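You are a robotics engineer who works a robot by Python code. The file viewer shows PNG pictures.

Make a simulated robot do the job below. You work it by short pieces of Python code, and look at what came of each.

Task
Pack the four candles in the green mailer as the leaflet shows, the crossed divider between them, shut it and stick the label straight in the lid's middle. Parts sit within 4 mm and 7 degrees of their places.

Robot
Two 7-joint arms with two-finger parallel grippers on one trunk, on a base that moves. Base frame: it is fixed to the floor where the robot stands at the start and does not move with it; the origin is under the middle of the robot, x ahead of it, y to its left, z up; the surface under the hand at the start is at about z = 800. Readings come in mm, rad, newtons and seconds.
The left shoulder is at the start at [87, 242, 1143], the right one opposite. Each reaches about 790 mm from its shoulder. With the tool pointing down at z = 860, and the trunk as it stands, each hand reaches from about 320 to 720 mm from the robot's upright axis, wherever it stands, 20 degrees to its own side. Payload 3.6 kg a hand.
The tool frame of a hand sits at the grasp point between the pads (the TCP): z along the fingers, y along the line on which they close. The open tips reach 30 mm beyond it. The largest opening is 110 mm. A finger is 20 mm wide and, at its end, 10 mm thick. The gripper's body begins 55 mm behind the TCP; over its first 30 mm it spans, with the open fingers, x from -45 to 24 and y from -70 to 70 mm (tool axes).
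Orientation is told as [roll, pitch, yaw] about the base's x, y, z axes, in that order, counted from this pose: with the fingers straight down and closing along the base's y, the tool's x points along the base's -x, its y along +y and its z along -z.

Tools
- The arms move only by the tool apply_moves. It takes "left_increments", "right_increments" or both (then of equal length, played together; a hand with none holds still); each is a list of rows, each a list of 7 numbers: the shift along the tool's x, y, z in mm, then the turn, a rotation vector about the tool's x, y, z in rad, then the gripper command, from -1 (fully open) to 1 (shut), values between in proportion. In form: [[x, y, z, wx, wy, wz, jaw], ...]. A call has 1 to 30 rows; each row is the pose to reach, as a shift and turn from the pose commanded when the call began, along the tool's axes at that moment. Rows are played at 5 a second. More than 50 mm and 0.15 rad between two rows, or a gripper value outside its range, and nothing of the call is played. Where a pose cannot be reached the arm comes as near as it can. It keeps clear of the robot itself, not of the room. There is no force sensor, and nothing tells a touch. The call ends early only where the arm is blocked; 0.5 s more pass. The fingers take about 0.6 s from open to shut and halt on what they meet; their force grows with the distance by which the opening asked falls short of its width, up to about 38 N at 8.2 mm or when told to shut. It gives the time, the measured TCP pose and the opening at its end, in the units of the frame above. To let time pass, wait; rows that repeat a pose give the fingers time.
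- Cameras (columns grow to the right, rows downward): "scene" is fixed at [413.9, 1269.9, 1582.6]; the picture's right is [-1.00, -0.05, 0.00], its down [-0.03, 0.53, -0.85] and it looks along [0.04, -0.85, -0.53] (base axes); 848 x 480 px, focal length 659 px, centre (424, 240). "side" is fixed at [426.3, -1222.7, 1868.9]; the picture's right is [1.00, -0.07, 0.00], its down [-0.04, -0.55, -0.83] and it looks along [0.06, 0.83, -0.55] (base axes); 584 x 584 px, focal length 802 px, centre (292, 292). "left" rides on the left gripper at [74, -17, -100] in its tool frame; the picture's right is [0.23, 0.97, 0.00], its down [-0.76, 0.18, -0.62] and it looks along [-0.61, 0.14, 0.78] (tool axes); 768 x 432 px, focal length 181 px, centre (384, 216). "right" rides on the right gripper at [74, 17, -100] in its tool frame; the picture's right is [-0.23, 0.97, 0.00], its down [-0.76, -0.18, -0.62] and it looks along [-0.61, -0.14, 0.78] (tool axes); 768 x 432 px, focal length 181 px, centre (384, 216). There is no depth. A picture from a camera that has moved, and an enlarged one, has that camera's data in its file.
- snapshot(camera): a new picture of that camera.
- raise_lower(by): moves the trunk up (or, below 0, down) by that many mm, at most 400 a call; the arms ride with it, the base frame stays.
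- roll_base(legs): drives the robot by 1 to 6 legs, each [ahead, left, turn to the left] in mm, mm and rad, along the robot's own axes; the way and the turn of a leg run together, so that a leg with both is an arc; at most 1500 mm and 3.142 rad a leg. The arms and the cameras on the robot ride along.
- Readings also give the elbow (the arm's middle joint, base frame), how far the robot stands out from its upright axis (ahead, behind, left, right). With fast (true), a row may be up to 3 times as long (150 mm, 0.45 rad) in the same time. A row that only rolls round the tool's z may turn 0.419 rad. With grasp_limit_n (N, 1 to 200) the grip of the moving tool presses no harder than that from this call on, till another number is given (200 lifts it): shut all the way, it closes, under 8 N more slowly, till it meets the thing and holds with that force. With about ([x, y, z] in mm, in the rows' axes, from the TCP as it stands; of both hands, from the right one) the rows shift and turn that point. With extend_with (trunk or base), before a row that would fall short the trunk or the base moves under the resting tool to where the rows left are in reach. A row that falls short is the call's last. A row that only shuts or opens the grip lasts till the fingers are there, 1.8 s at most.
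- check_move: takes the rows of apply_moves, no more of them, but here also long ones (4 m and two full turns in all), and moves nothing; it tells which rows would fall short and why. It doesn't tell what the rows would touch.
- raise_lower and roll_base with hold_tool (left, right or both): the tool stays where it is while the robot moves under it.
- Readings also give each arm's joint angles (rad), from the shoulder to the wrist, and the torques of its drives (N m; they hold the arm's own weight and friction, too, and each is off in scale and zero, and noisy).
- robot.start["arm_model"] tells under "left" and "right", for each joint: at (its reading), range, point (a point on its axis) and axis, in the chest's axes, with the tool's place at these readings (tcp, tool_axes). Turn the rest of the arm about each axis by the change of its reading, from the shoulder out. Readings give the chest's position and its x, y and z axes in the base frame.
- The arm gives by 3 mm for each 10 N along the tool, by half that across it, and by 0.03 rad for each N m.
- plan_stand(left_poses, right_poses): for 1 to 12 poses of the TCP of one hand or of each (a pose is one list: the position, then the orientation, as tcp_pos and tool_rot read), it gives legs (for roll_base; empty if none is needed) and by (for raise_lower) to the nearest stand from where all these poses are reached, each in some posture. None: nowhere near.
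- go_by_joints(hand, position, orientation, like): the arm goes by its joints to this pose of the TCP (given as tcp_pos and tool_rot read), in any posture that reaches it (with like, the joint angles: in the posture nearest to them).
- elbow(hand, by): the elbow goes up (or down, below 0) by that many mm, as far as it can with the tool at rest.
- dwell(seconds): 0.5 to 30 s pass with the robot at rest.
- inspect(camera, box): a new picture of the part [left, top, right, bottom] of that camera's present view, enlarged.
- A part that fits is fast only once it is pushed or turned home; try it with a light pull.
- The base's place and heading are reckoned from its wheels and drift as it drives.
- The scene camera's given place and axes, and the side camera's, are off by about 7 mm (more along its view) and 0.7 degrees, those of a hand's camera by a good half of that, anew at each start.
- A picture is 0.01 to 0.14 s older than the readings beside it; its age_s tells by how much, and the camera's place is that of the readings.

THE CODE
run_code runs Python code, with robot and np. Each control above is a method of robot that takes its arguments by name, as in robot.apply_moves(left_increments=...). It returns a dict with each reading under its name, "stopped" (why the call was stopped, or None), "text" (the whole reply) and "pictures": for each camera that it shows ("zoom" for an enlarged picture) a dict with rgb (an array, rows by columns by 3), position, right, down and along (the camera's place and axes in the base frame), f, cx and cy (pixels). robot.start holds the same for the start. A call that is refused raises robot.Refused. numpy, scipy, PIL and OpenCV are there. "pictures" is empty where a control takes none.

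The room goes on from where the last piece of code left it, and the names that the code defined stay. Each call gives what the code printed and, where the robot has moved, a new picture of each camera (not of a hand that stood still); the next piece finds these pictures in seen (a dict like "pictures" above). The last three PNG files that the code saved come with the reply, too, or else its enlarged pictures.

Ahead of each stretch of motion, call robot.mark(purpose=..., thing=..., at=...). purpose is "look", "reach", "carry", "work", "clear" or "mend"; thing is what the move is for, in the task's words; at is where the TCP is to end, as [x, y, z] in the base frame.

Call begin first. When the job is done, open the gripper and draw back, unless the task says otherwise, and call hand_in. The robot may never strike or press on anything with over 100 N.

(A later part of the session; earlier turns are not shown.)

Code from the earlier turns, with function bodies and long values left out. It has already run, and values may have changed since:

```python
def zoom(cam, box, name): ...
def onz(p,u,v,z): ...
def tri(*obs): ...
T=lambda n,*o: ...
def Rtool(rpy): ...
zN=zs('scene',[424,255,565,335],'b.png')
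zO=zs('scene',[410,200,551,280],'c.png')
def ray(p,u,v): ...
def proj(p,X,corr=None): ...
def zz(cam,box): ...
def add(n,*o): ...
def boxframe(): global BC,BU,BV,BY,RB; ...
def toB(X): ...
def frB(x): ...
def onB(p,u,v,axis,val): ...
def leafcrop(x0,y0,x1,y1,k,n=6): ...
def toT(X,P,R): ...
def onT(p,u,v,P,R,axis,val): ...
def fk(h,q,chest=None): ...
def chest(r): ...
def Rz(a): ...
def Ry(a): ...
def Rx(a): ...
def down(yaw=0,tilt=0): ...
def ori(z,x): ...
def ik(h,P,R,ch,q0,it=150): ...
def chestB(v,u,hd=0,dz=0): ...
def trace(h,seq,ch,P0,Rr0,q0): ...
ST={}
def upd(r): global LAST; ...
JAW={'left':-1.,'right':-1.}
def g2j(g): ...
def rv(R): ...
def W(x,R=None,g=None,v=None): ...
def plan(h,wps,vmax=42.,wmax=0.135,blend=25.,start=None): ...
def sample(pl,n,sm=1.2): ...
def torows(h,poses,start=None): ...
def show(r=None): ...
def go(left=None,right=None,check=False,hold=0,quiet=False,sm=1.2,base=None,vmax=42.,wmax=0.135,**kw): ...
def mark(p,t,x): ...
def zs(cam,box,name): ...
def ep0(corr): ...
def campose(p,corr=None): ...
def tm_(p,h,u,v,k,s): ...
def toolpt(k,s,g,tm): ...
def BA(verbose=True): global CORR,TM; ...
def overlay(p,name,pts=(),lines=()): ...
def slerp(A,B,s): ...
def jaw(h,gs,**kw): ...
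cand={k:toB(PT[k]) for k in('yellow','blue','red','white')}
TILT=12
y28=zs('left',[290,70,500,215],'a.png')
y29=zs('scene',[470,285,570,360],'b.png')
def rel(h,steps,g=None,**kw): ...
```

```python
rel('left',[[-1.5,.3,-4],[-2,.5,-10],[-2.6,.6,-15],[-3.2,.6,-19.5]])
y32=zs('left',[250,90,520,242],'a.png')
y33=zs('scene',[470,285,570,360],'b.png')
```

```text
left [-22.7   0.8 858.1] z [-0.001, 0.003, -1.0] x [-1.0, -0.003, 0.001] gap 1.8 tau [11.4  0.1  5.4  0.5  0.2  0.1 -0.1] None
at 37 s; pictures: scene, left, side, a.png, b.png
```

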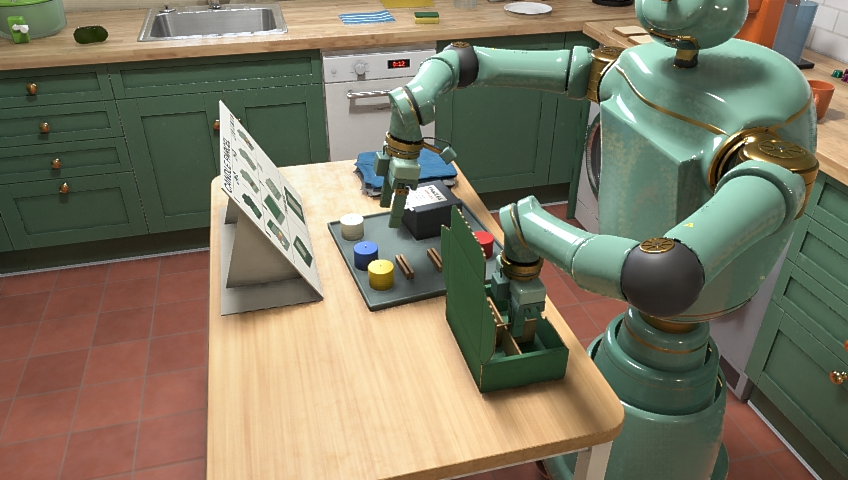

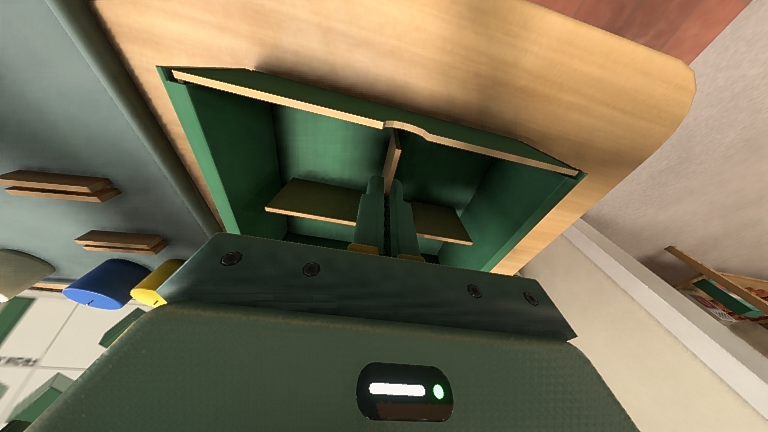

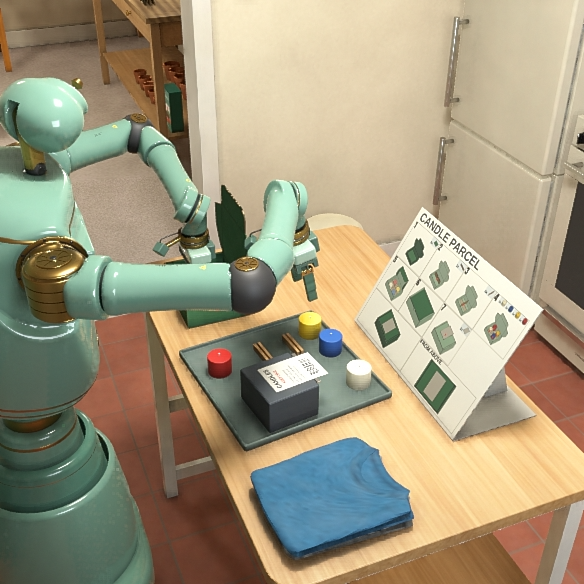

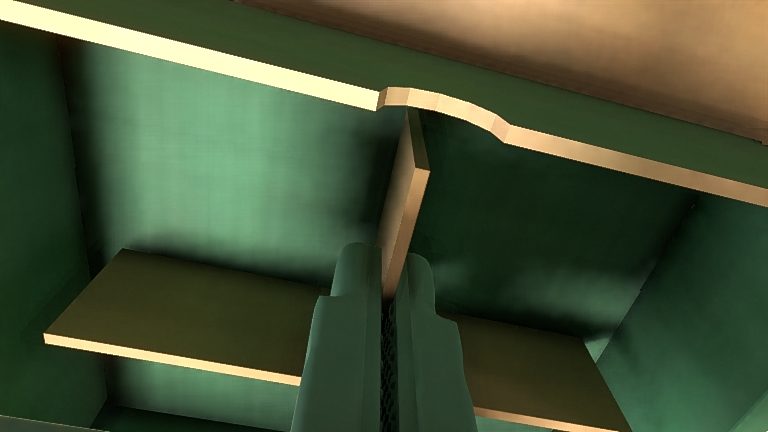

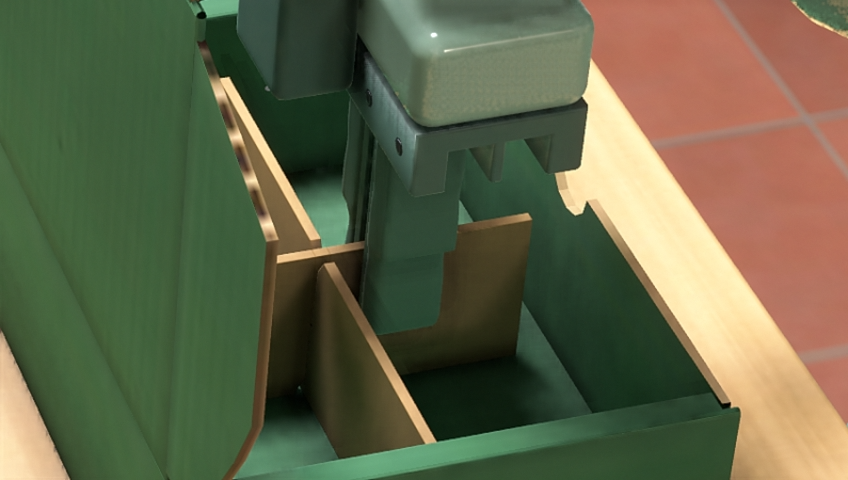

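```python
P_,R_=ST['left']['P'],ST['left']['R']
print('finger',[onT(y33,*o,P_,R_,1,y) for o,y in(((410,330),10.5),((415,256),11),((420,250),15),((425,200),15))])
print('long',[onB(y32,*o,2,851.5) for o in((45,339),(620,428))],onB(y33,430,443,2,851.5),onB(y33,224,78,2,851.5))
mark('clear','short divider strip',[-70,190,1010])
jaw('left',[6,16])
def ctcp(c,z): return np.array([c[0]-4.5,c[1],z])
zt=down(0,TILT)[:,2]
cy=cand['yellow']
go(left=[W([-23,1,915],down(0),v=35),W([-45,60,975],down(-10)),W([-70,190,1010],down(-25),50)],right=[W(ctcp(cy,861.3)-zt*50,down(0,TILT),64)])
y34=zs('right',[290,70,500,215],'a.png')
y35=zs('left',[130,60,400,230],'b.png')
```

```text
finger [array([ 0.4, 10.5, 30.9]), array([-0.6, 11. ,  4.5]), array([-1.2, 15. , -0.9]), array([ -1.2,  15. , -17.8])]
long [array([ -2.5, -79.3, 851.5]), array([ -5.4,  72.3, 851.5])] [  0.2  79.  851.5] [  0.2 -77.3 851.5]
left gap 15.6 [-23.4   1.2 856.7] None
["left joints allow a turn about the tool's z of: [4.363, -1.92]", "right joints allow a turn about the tool's z of: [1.396, -4.538]"]
left B [ -69.9  190.2 1009.6] z [0.001, -0.006, -1.0] x [-0.906, 0.422, -0.003] gap 49.6 q [2.07, 1.34, -1.7, 2.32, 2.42, -2.02, 1.22] elb [-255.  414. 1172.]
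right B [ 154.7 -223.8  911.3] z [0.209, -0.003, -0.978] x [-0.978, 0.008, -0.209] gap 65.0 q [1.65, 0.39, -1.56, 1.45, 1.81, -1.72, 1.6] elb [ -53. -461. 1108.]
t 40.0 stopped None
at 40 s; pictures: scene, right, left, side, a.png, b.png
```

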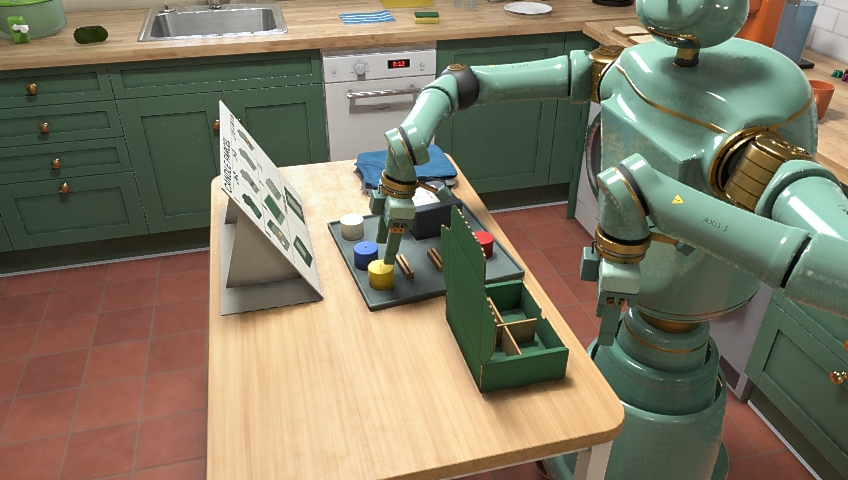

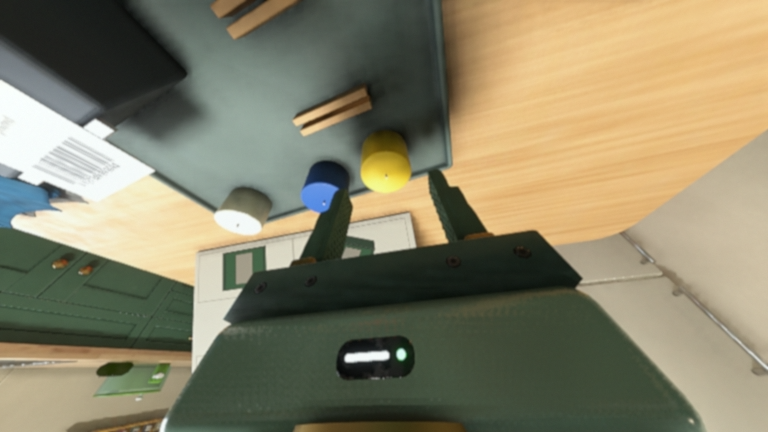

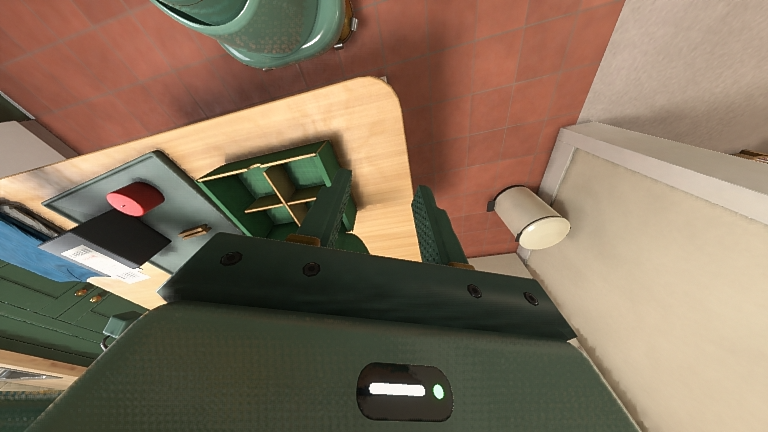

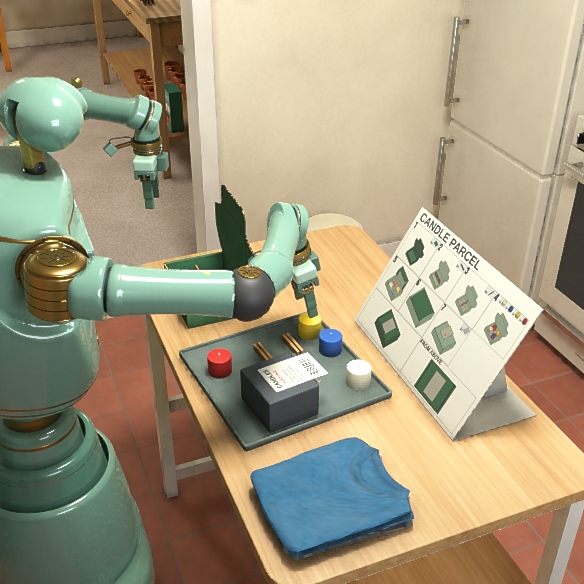

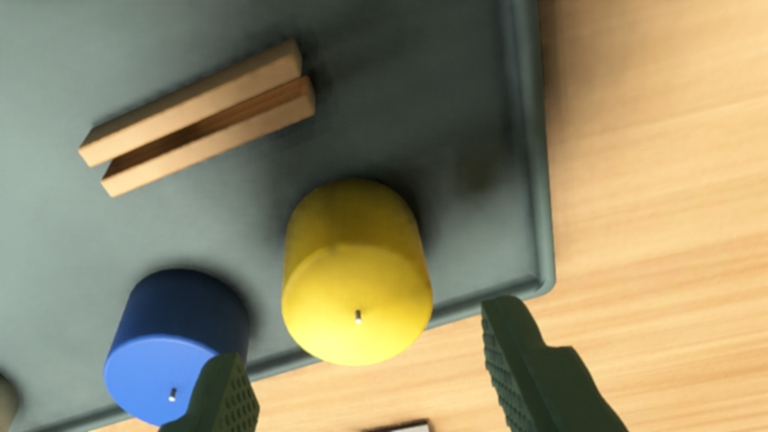

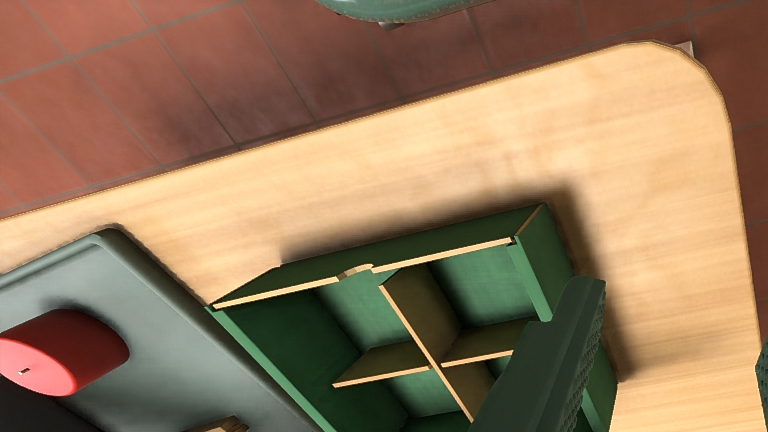

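```python
y36=zs('scene',[470,285,570,360],'c.png')
print('cross',[onB(y35,*o,2,851.5) for o in((380,286),(435,367),(333,386),(510,353))],onB(y35,516,237,2,863),onB(y35,206,308,2,863))
print('yellow',onB(y34,358,322,2,854.3),onB(y34,171,399,2,854.3))
cy=(cand['yellow']+onB(y34,358,322,2,854.3))/2
mark('reach','yellow candle',ctcp(cy,861.3))
go(right=[W(ctcp(cy,861.3),down(0,TILT),60,v=30)],quiet=True)
jaw('right',[0,0],grasp_limit_n=25)
G=toB(ST['right']['P']);print('grasp',G,cy)
def wick(p,u,v):
    "wick top in the tool frame, given its known height over the tool"
    return onB(p,u,v,2,854.3+toB(p['ST']['right']['P'])[2]-G[2])
y37=zs('right',[320,110,460,220],'a.png')
tgt=np.array([33,-42.5])+G[:2]-cy[:2]
wp=[W([G[0]-4,G[1],905],down(0,TILT),v=35),W([130,-228,935]),W([15,-222,945]),W([12,-70,940]),W([tgt[0]-3,tgt[1],925]),W([*tgt,905],v=30)]
mark('carry','yellow candle',[*tgt,856])
go(right=wp)
y38=zs('right',[270,70,520,230],'b.png')
```

```text
cross [array([-61.5,   1.3, 851.5]), array([ -1.6,   0.9, 851.5]), array([ -1.7, -78.1, 851.5]), array([ -1.5,  55.6, 851.5])] [-74.7  98.5 863. ] [-74.3 -98.8 863. ]
yellow [ 169.1 -225.4  854.3] [ 185.7 -299.4  854.3]
["right joints allow a turn about the tool's z of: [1.571, -4.538]"]
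right gap 48.0 [ 164.1 -224.9  859.8] None
grasp [ 164.1 -224.9  859.8] [ 169.  -224.9  854.4]
["right joints allow a turn about the tool's z of: [0.873, -5.236]"]
left B [ -70.2  189.7 1009.5] z [-0.001, -0.004, -1.0] x [-0.904, 0.427, -0.001] gap 49.6 q [2.08, 1.33, -1.7, 2.32, 2.43, -2.03, 1.23] elb [-252.  414. 1172.]
right B [ 29.5 -41.8 905.8] z [0.205, -0.001, -0.979] x [-0.979, 0.0, -0.205] gap 48.0 q [1.71, -0.03, -1.68, 1.54, 1.87, -1.76, 2.14] elb [ -38. -329. 1125.]
t 45.3 stopped None
at 45 s; pictures: scene, right, side, c.png, a.png, b.png
```

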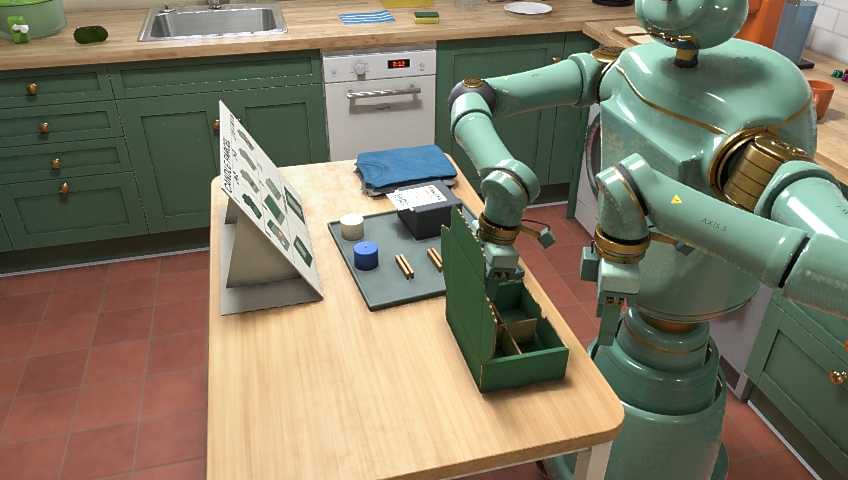

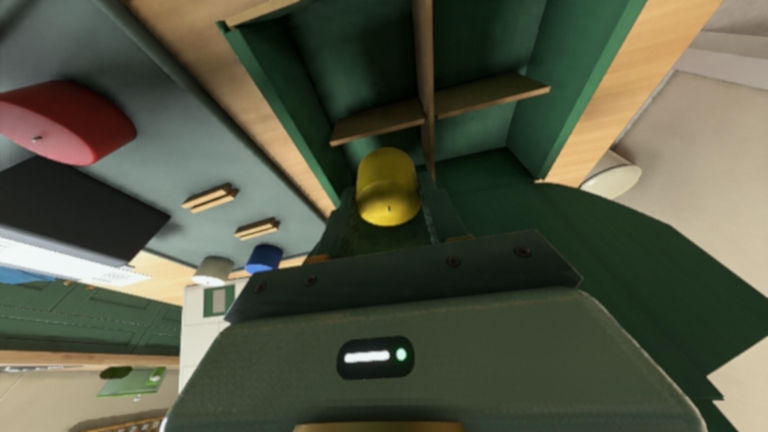

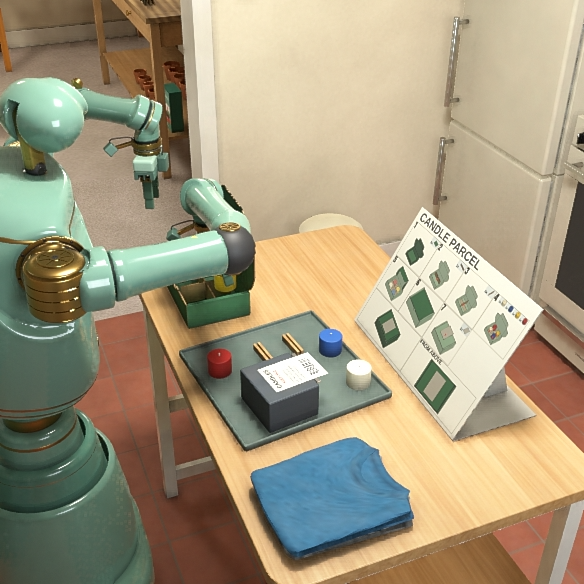

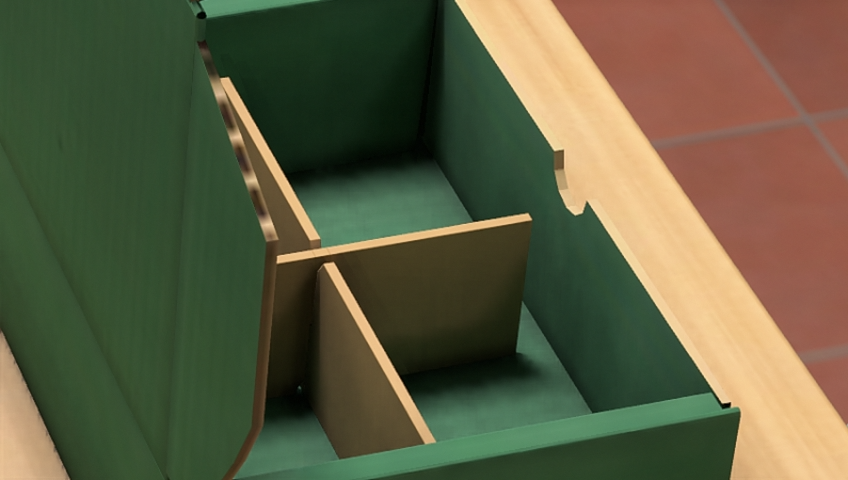

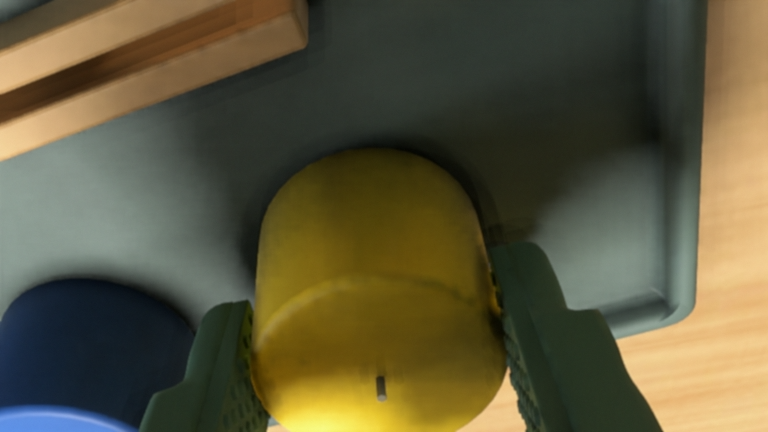

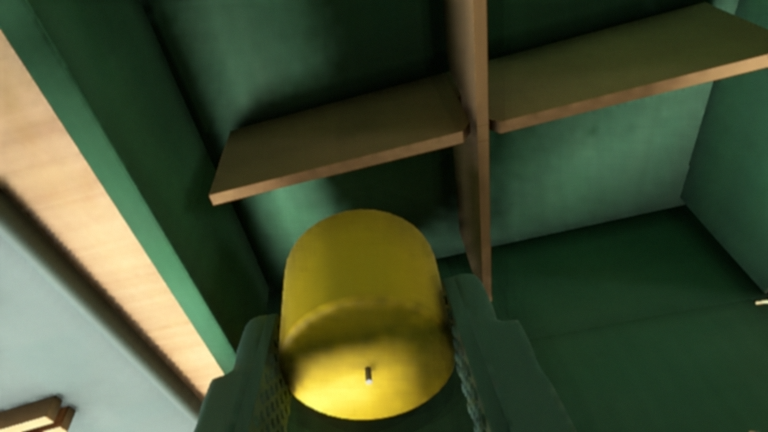

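```python
w0=wick(y37,382,399);w1=wick(y38,368,382);print(w0,w0-G,w1,w1-toB(ST['right']['P']))
print('cross',[onB(y38,*o,2,851.5) for o in((212,199),(464,137),(497,127),(487,295))])
off=w1-toB(ST['right']['P'])
tgt=np.array([33,-42.3])-off[:2]
go(right=[W([*tgt,G[2]+12],down(0,TILT),v=25),W([*tgt,G[2]-5],v=10)])
y39=zs('right',[270,70,520,230],'b.png')
```

```text
[ 170.3 -223.5  854.3] [ 6.2  1.4 -5.5] [ 32.9 -41.2 900.3] [ 3.4  0.6 -5.5]
cross [array([ -3.3, -77.1, 851.5]), array([ -3. ,  -4.3, 851.5]), array([ -3.5,   4.5, 851.5]), array([ 53.5,   0.8, 851.5])]
["right joints allow a turn about the tool's z of: [0.873, -5.061]"]
left B [ -70.1  189.8 1009.4] z [-0.001, -0.004, -1.0] x [-0.904, 0.427, -0.001] gap 49.6 q [2.08, 1.34, -1.7, 2.32, 2.43, -2.03, 1.23] elb [-252.  414. 1172.]
right B [ 29.7 -42.8 854. ] z [0.212, 0.004, -0.977] x [-0.977, 0.003, -0.212] gap 48.0 q [1.61, -0.03, -1.73, 1.51, 1.72, -1.68, 2.11] elb [ -40. -328. 1090.]
t 46.6 stopped None
at 47 s; pictures: scene, right, side, b.png
```

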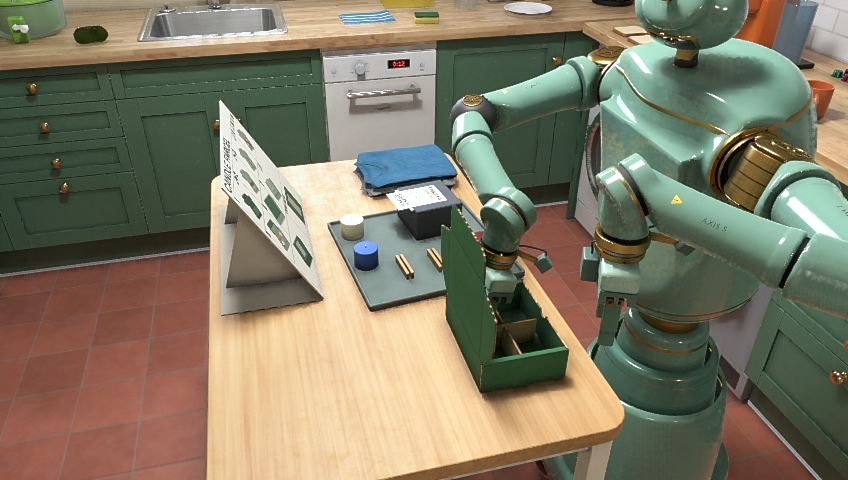

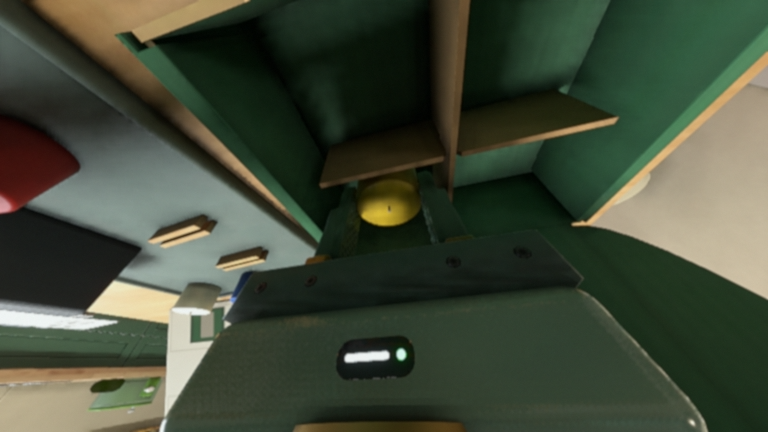

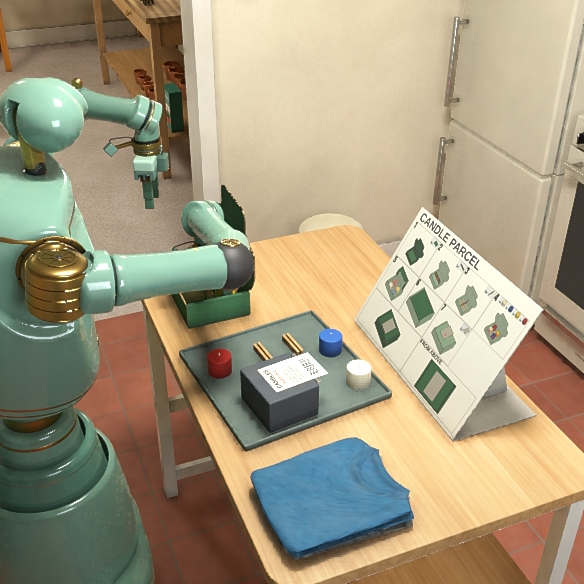

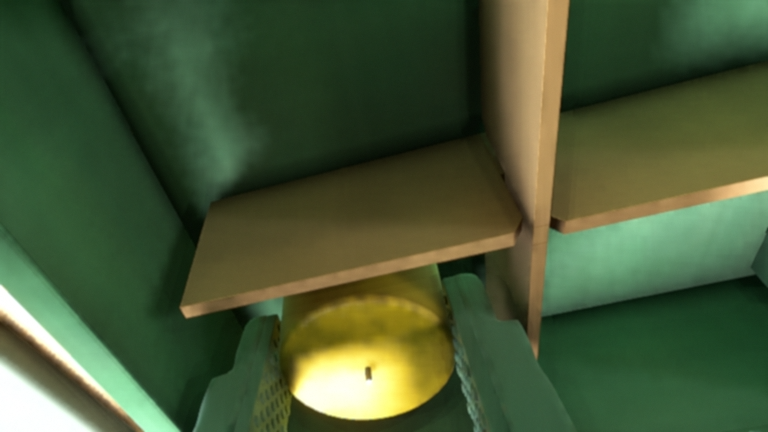

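```python
mark('clear','yellow candle',[15,-50,925])
jaw('right',[54,54])
go(right=[W([28,-43,885],down(0,TILT),v=30),W([15,-50,925],g=62)])
y40=zs('right',[250,50,600,247],'a.png')
y41=zs('scene',[410,195,590,345],'b.png')
y42=zs('left',[180,120,380,232],'c.png')
```

```text
right gap 54.0 [ 28.4 -41.1 855.6] None
["right joints allow a turn about the tool's z of: [0.873, -5.585]"]
left B [ -70.3  190.  1009.3] z [-0.001, -0.004, -1.0] x [-0.904, 0.427, -0.001] gap 49.6 q [2.08, 1.34, -1.7, 2.32, 2.43, -2.03, 1.23] elb [-252.  414. 1172.]
right B [ 15.8 -50.3 923.6] z [0.206, 0.002, -0.979] x [-0.979, 0.0, -0.206] gap 62.6 q [1.77, 0.01, -1.68, 1.63, 1.92, -1.77, 2.2] elb [ -39. -341. 1143.]
t 48.7 stopped None
at 49 s; pictures: scene, right, side, a.png, b.png, c.png
```

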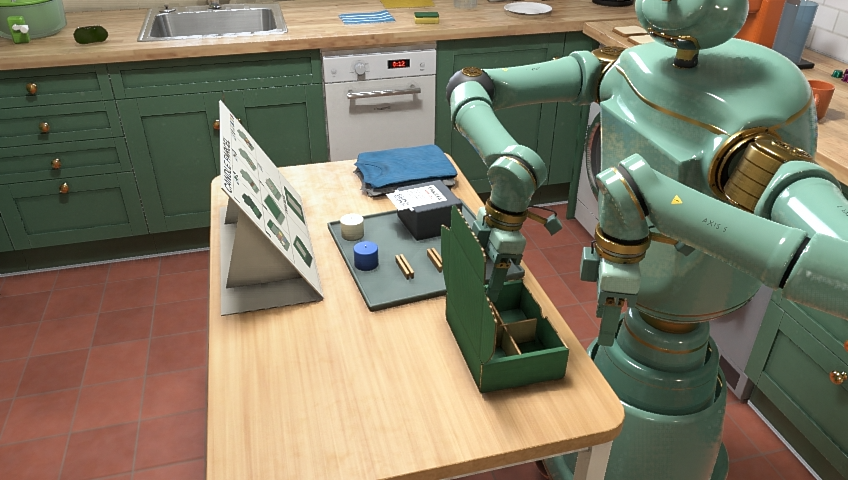

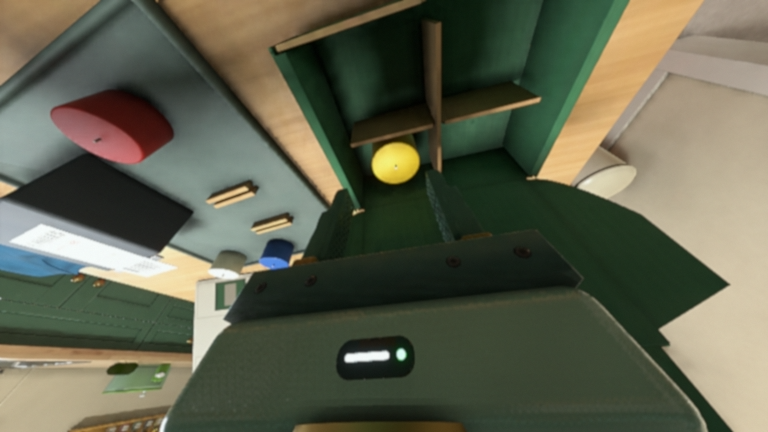

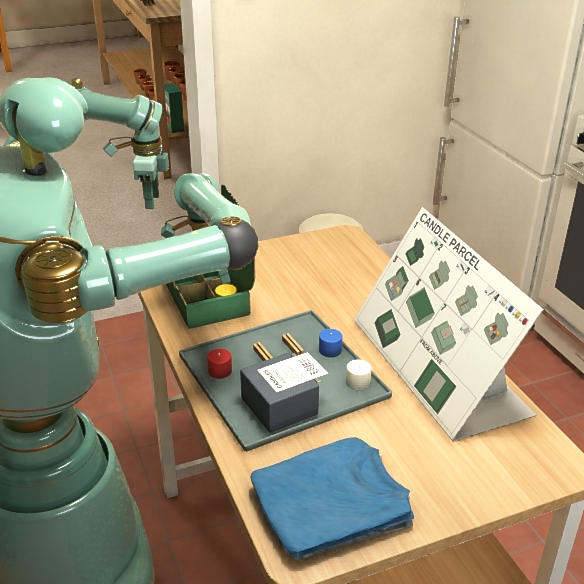

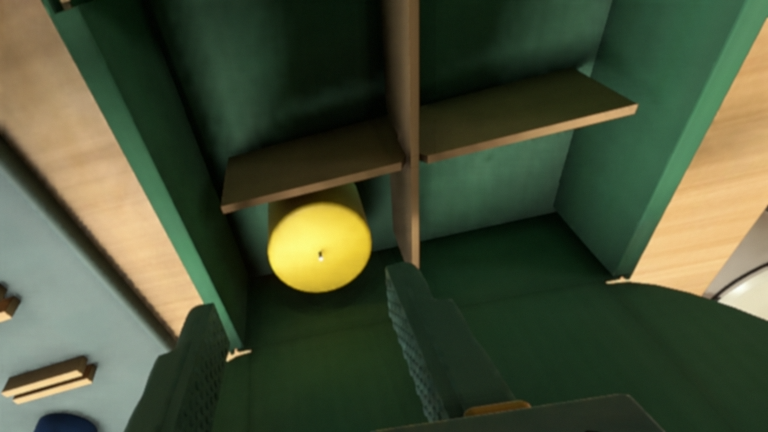

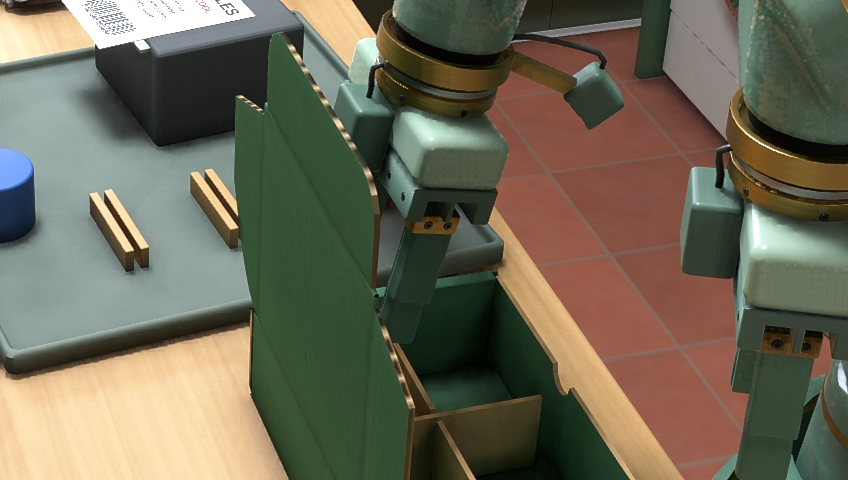

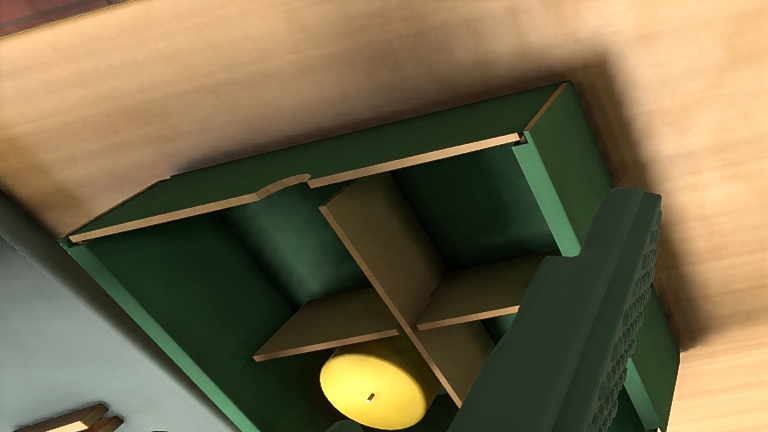

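```python
y43=zs('side',[165,245,262,342],'a.png')
def TB(*o):
    X,e=tri(*o);return toB(X).round(1).tolist(),e
print('wick',TB((y40,320,259),(y42,368,401)),onB(y40,320,259,2,849.7),onB(y42,368,401,2,849.7))
print('long r',TB((y40,222,209),(y42,254,358),(y36,224,78)),'short f',TB((y42,322,206),(y36,529,214)),'long l',onB(y40,636,108,2,851.5))
print('wingR',onB(y41,238,97,1,-138),onB(zO,191,151,1,-138),'wingL',onB(y41,408,411,1,138.5),onB(zN,429,405,1,138.5))
```

```text
wick ([34.8, -41.9, 849.3], [1.0, 1.0]) [ 33.2 -41.8 849.7] [ 35.7 -42.1 849.7]
long r ([-0.5, -77.4, 850.6], [1.2, 0.6, 0.8]) short f ([-60.2, 0.4, 850.6], [0.5, 0.5]) long l [ -2.2  78.2 851.5]
wingR [  73.4 -138.   979.2] [  73.7 -138.   979.6] wingL [ 74.3 138.5 979. ] [ 73.9 138.5 980.6]
at 49 s; pictures: a.png
```

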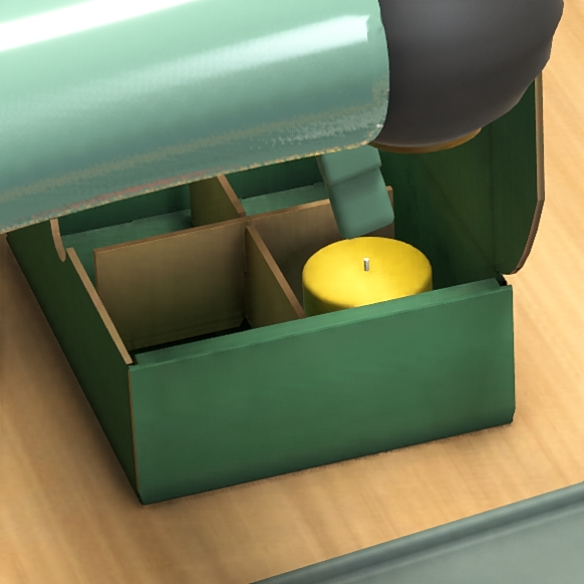

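```python
print('yellow',TB((y40,320,259),(y42,368,401),(y43,367,259)),onB(y43,367,259,1,-42))
RC=down(0,TILT)
def pick(name,via):
    c=cand[name];t=ctcp(c,861.3)
    mark('reach',name+' candle',t)
    go(right=via+[W(t-zt*55,RC,66),W(t,RC,62,v=30)],quiet=True)
    p=zs('right',[320,110,460,220],'a.png')
    jaw('right',[0,0],grasp_limit_n=25)
    G=toB(ST['right']['P']);print('grasp',G,c)
    return G,p
def carry(name,G,place,via):
    off=np.array([cand[name][0]-G[0],0]);tgt=np.array(place)-off
    mark('carry',name+' candle',[*tgt,G[2]-5])
    go(right=[W([G[0]-3,G[1],905],RC,v=35)]+via+[W([tgt[0]-2,tgt[1],925]),W([*tgt,900],v=30),W([*tgt,G[2]+12],v=22)])
    return tgt
G,p1=pick('red',[W([-10,-120,945]),W([-65,-262,940])])
tgt=carry('red',G,[33,42.3],[W([-50,-250,938]),W([5,20,940])])
y44=zs('right',[270,70,520,230],'b.png')
```

```text
yellow ([35.0, -41.8, 849.6], [1.4, 0.7, 0.7]) [ 35.5 -42.  850.2]
["right joints allow a turn about the tool's z of: [0.698, -5.061]"]
right gap 48.2 [ -59.5 -280.3  862.1] None
grasp [ -59.5 -280.3  862.1] [ -55.5 -277.4  853.9]
["right joints allow a turn about the tool's z of: [1.047, -5.061]"]
left B [ -70.1  189.9 1009.4] z [-0.001, -0.004, -1.0] x [-0.904, 0.427, -0.001] gap 49.6 q [2.08, 1.34, -1.7, 2.32, 2.43, -2.03, 1.23] elb [-255.  411. 1172.]
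right B [ 28.   43.5 876.3] z [0.207, 0.002, -0.978] x [-0.978, -0.001, -0.207] gap 48.2 q [1.64, -0.33, -1.7, 1.15, 1.81, -1.71, 2.04] elb [ -65. -239. 1104.]
t 55.6 stopped None
at 56 s; pictures: scene, right, side, a.png, b.png
```

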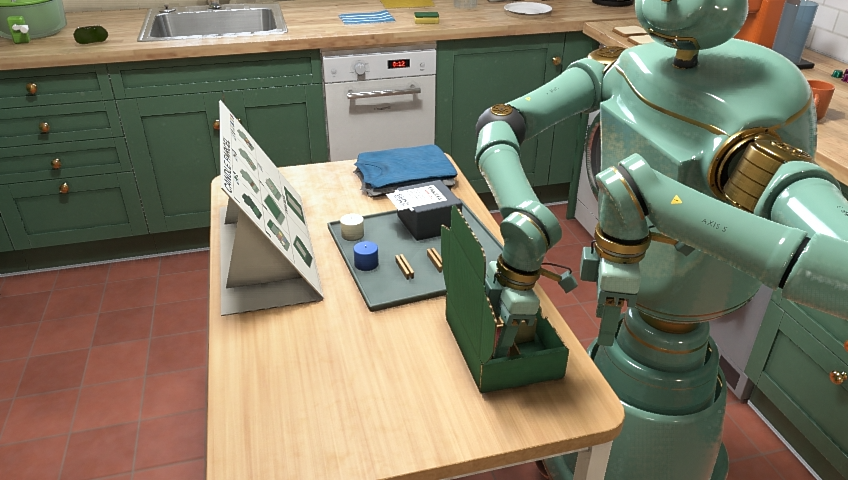

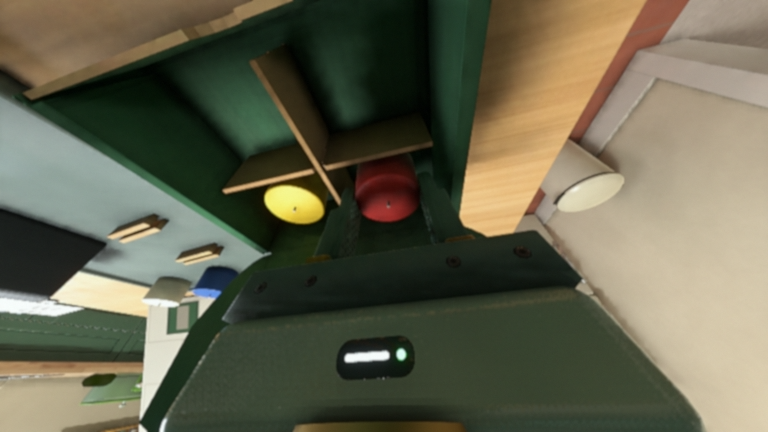

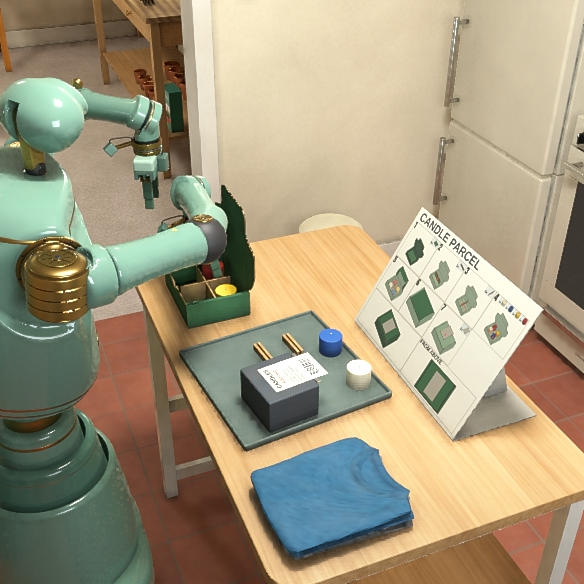

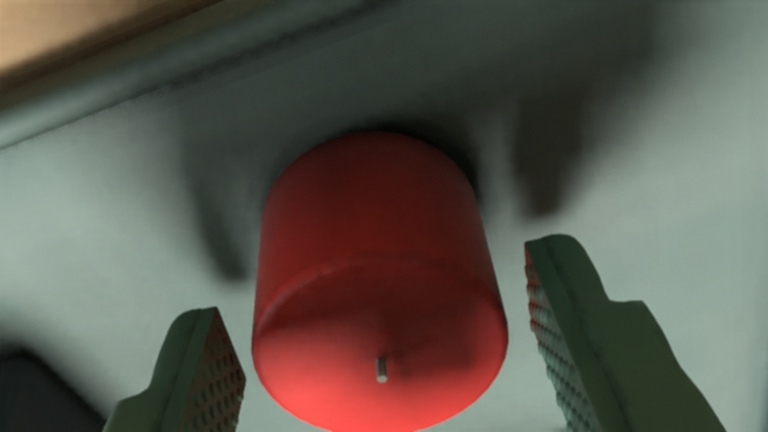

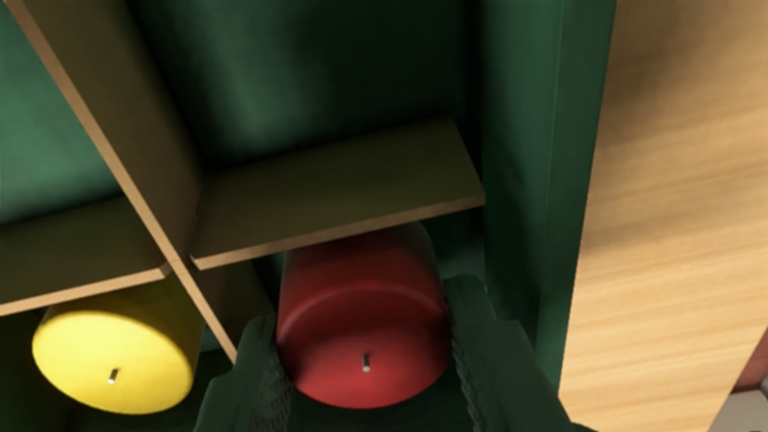

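```python
def setdown(name,p,uv,place,G,out):
    w=onB(p,*uv,2,854.3+toB(ST['right']['P'])[2]-G[2]);off=w-toB(ST['right']['P']);print('wick',w,off)
    tgt=np.array(place)-[off[0]+1.9,0]
    go(right=[W([*tgt,G[2]-5],RC,v=10)],quiet=True);print('down',toB(ST['right']['P']),tgt)
    mark('clear',name+' candle',out)
    jaw('right',[54,54])
    go(right=[W([tgt[0]-1,tgt[1],885],RC,v=30),W(out,g=62)])
print(onB(p1,382,379,2,854.3))
setdown('red',y44,(366,369),[33,42.3],G,[15,30,925])
y45=zs('right',[230,30,580,227],'a.png')
y46=zs('side',[165,245,262,342],'b.png')
y47=zs('left',[180,120,380,232],'c.png')
```

```text
[ -57.1 -277.9  854.3]
wick [ 31.4  44.8 868.5] [ 3.4  1.3 -7.8]
["right joints allow a turn about the tool's z of: [1.047, -4.887]"]
down [ 28.7  43.  857.5] [27.7 42.3]
right gap 56.2 [ 28.2  43.2 857. ] None
["right joints allow a turn about the tool's z of: [1.047, -5.236]"]
left B [ -70.2  189.9 1009.3] z [-0.001, -0.004, -1.0] x [-0.904, 0.427, -0.001] gap 49.6 q [2.08, 1.34, -1.7, 2.32, 2.43, -2.03, 1.23] elb [-255.  411. 1172.]
right B [ 14.7  28.5 925.7] z [0.208, 0.001, -0.978] x [-0.978, 0.001, -0.208] gap 62.4 q [1.75, -0.26, -1.66, 1.32, 1.93, -1.79, 2.15] elb [ -56. -257. 1136.]
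t 58.8 stopped None
at 59 s; pictures: scene, right, side, a.png, b.png, c.png
```

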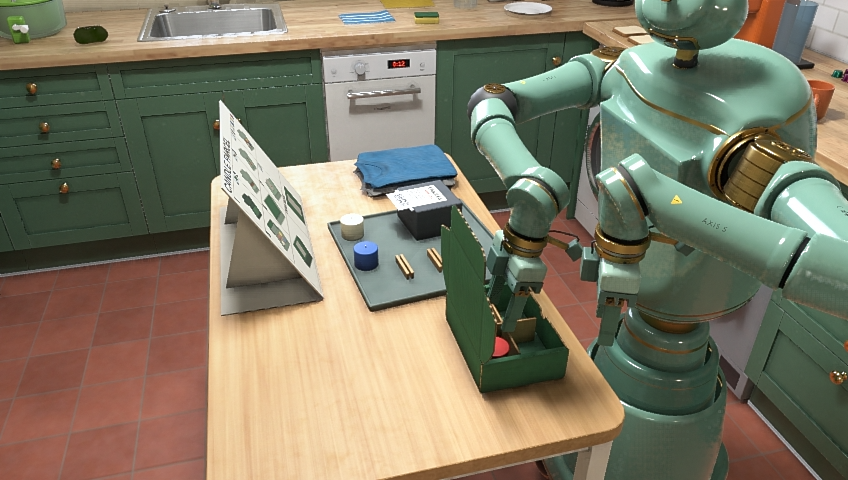

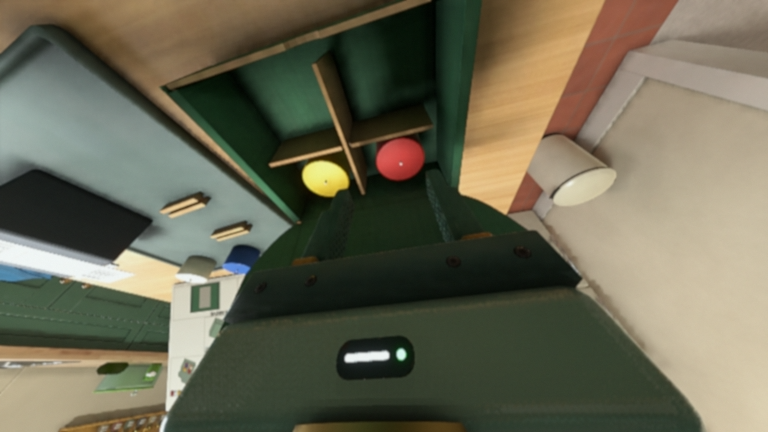

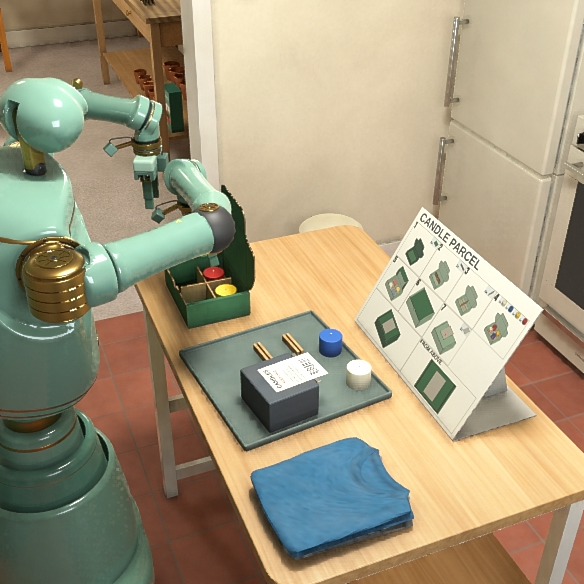

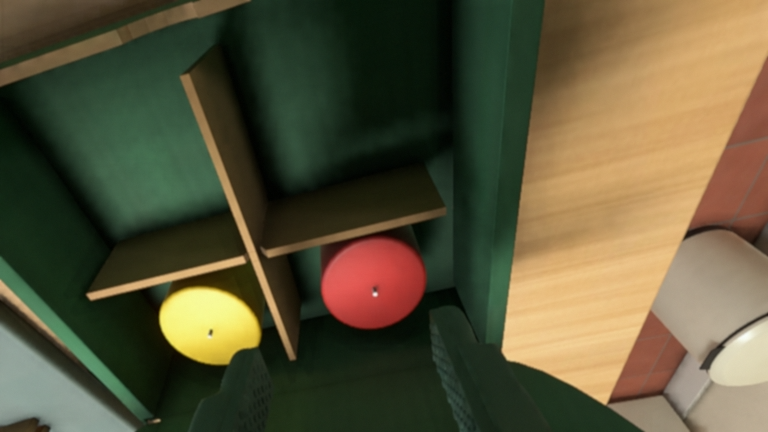

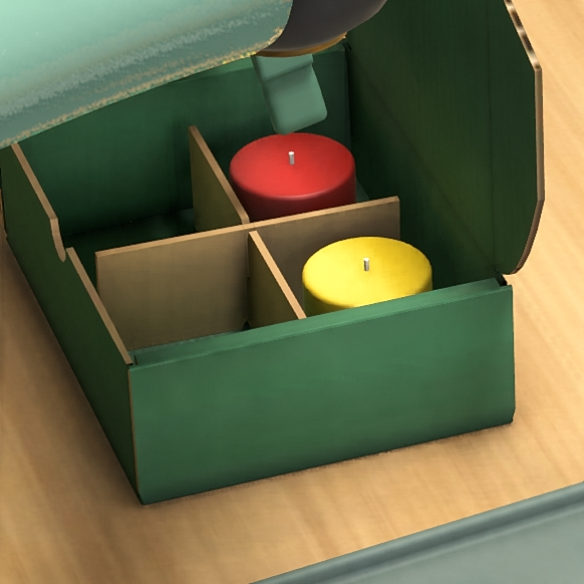

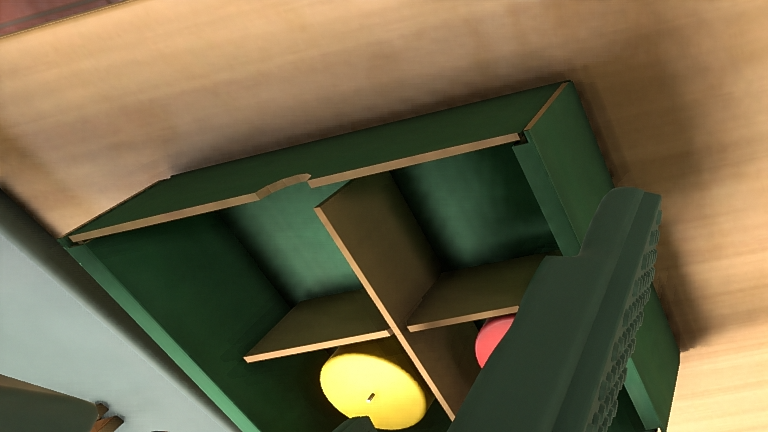

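```python
print('red',TB((y45,375,294),(y46,291,153)),onB(y46,291,153,2,849.7),'yellow',TB((y45,209,336),(y46,367,259),(y47,368,401)))
print('long r',TB((y45,88,296),(y47,245,359)),'long l',TB((y45,445,211),(y46,193,127)),'short f',TB((y45,184,76),(y46,96,253),(y47,317,208)),'short b',TB((y45,293,359),(y46,397,198)))
```

```text
red ([31.2, 43.0, 849.6], [0.4, 0.4]) [ 31.7  43.2 849.7] yellow ([35.1, -41.8, 849.8], [0.9, 0.5, 0.4])
long r ([-0.7, -82.2, 850.4], [0.4, 0.4]) long l ([0.3, 75.5, 850.0], [0.6, 0.6]) short f ([-60.6, -1.5, 851.2], [0.7, 0.3, 0.5]) short b ([59.4, -5.8, 850.7], [0.3, 0.3])
at 59 s; pictures: none, as the robot has not moved
```

```python
mark('mend','crossed divider',[-27,0.3,866])
go(right=[W([-32,0.3,900],RC,18),W([-27,0.3,866],RC,v=25)])
jaw('right',[8,0],grasp_limit_n=20)
y48=zs('side',[165,245,262,342],'b.png')
y49=zs('left',[180,120,380,232],'c.png')
```

```text
["right joints allow a turn about the tool's z of: [0.698, -5.236]"]
left B [ -70.2  189.8 1009.3] z [-0.001, -0.004, -1.0] x [-0.904, 0.427, -0.001] gap 49.6 q [2.07, 1.33, -1.7, 2.32, 2.42, -2.02, 1.23] elb [-253.  415. 1174.]
right B [-26.5   2.5 864.3] z [0.207, 0.003, -0.978] x [-0.978, 0.001, -0.207] gap 20.2 q [1.64, -0.18, -1.76, 1.54, 1.78, -1.72, 2.29] elb [ -49. -282. 1104.]
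t 60.4 stopped None
right gap 2.1 [-26.4   2.1 865.5] None
at 62 s; pictures: scene, right, side, b.png, c.png
```

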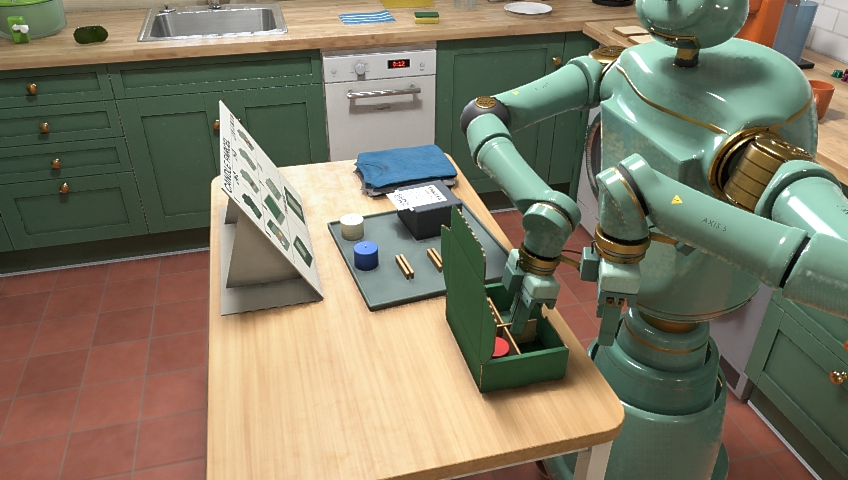

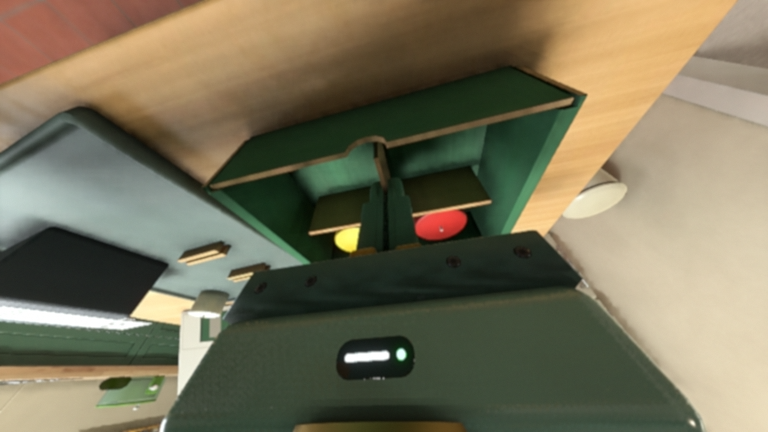

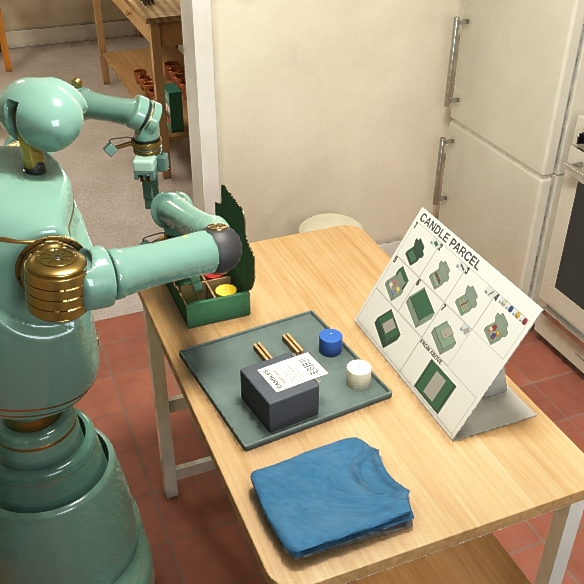

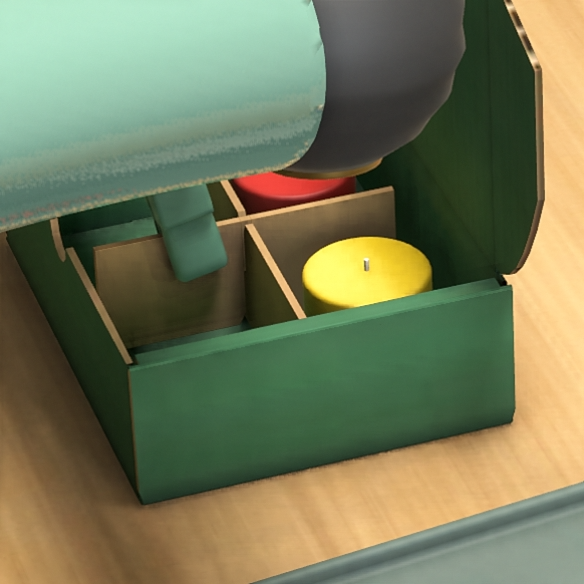

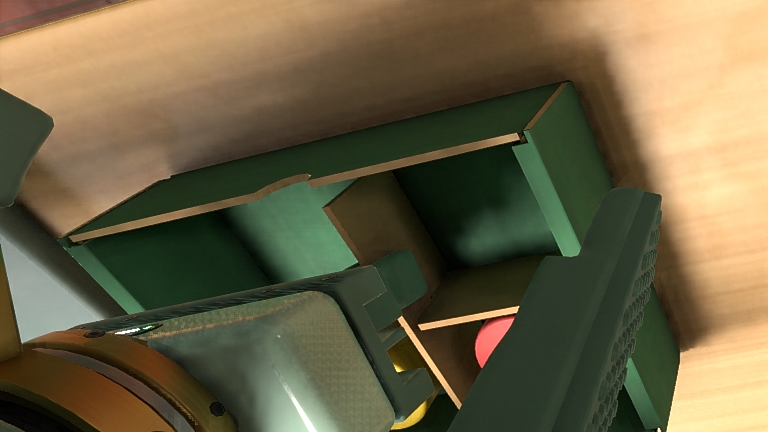

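```python
rel('right',[[0.2,-1,0],[0.3,-1.9,0]])
y49=zs('left',[180,120,380,232],'c.png')
```

```text
right [-25.8  -0.4 866.3] z [0.203, 0.003, -0.979] x [-0.979, -0.001, -0.203] gap 2.0 tau [13.9 -2.7  7.9  2.  -0.2 -0.1  0.1] None
at 63 s; pictures: scene, side, c.png
```

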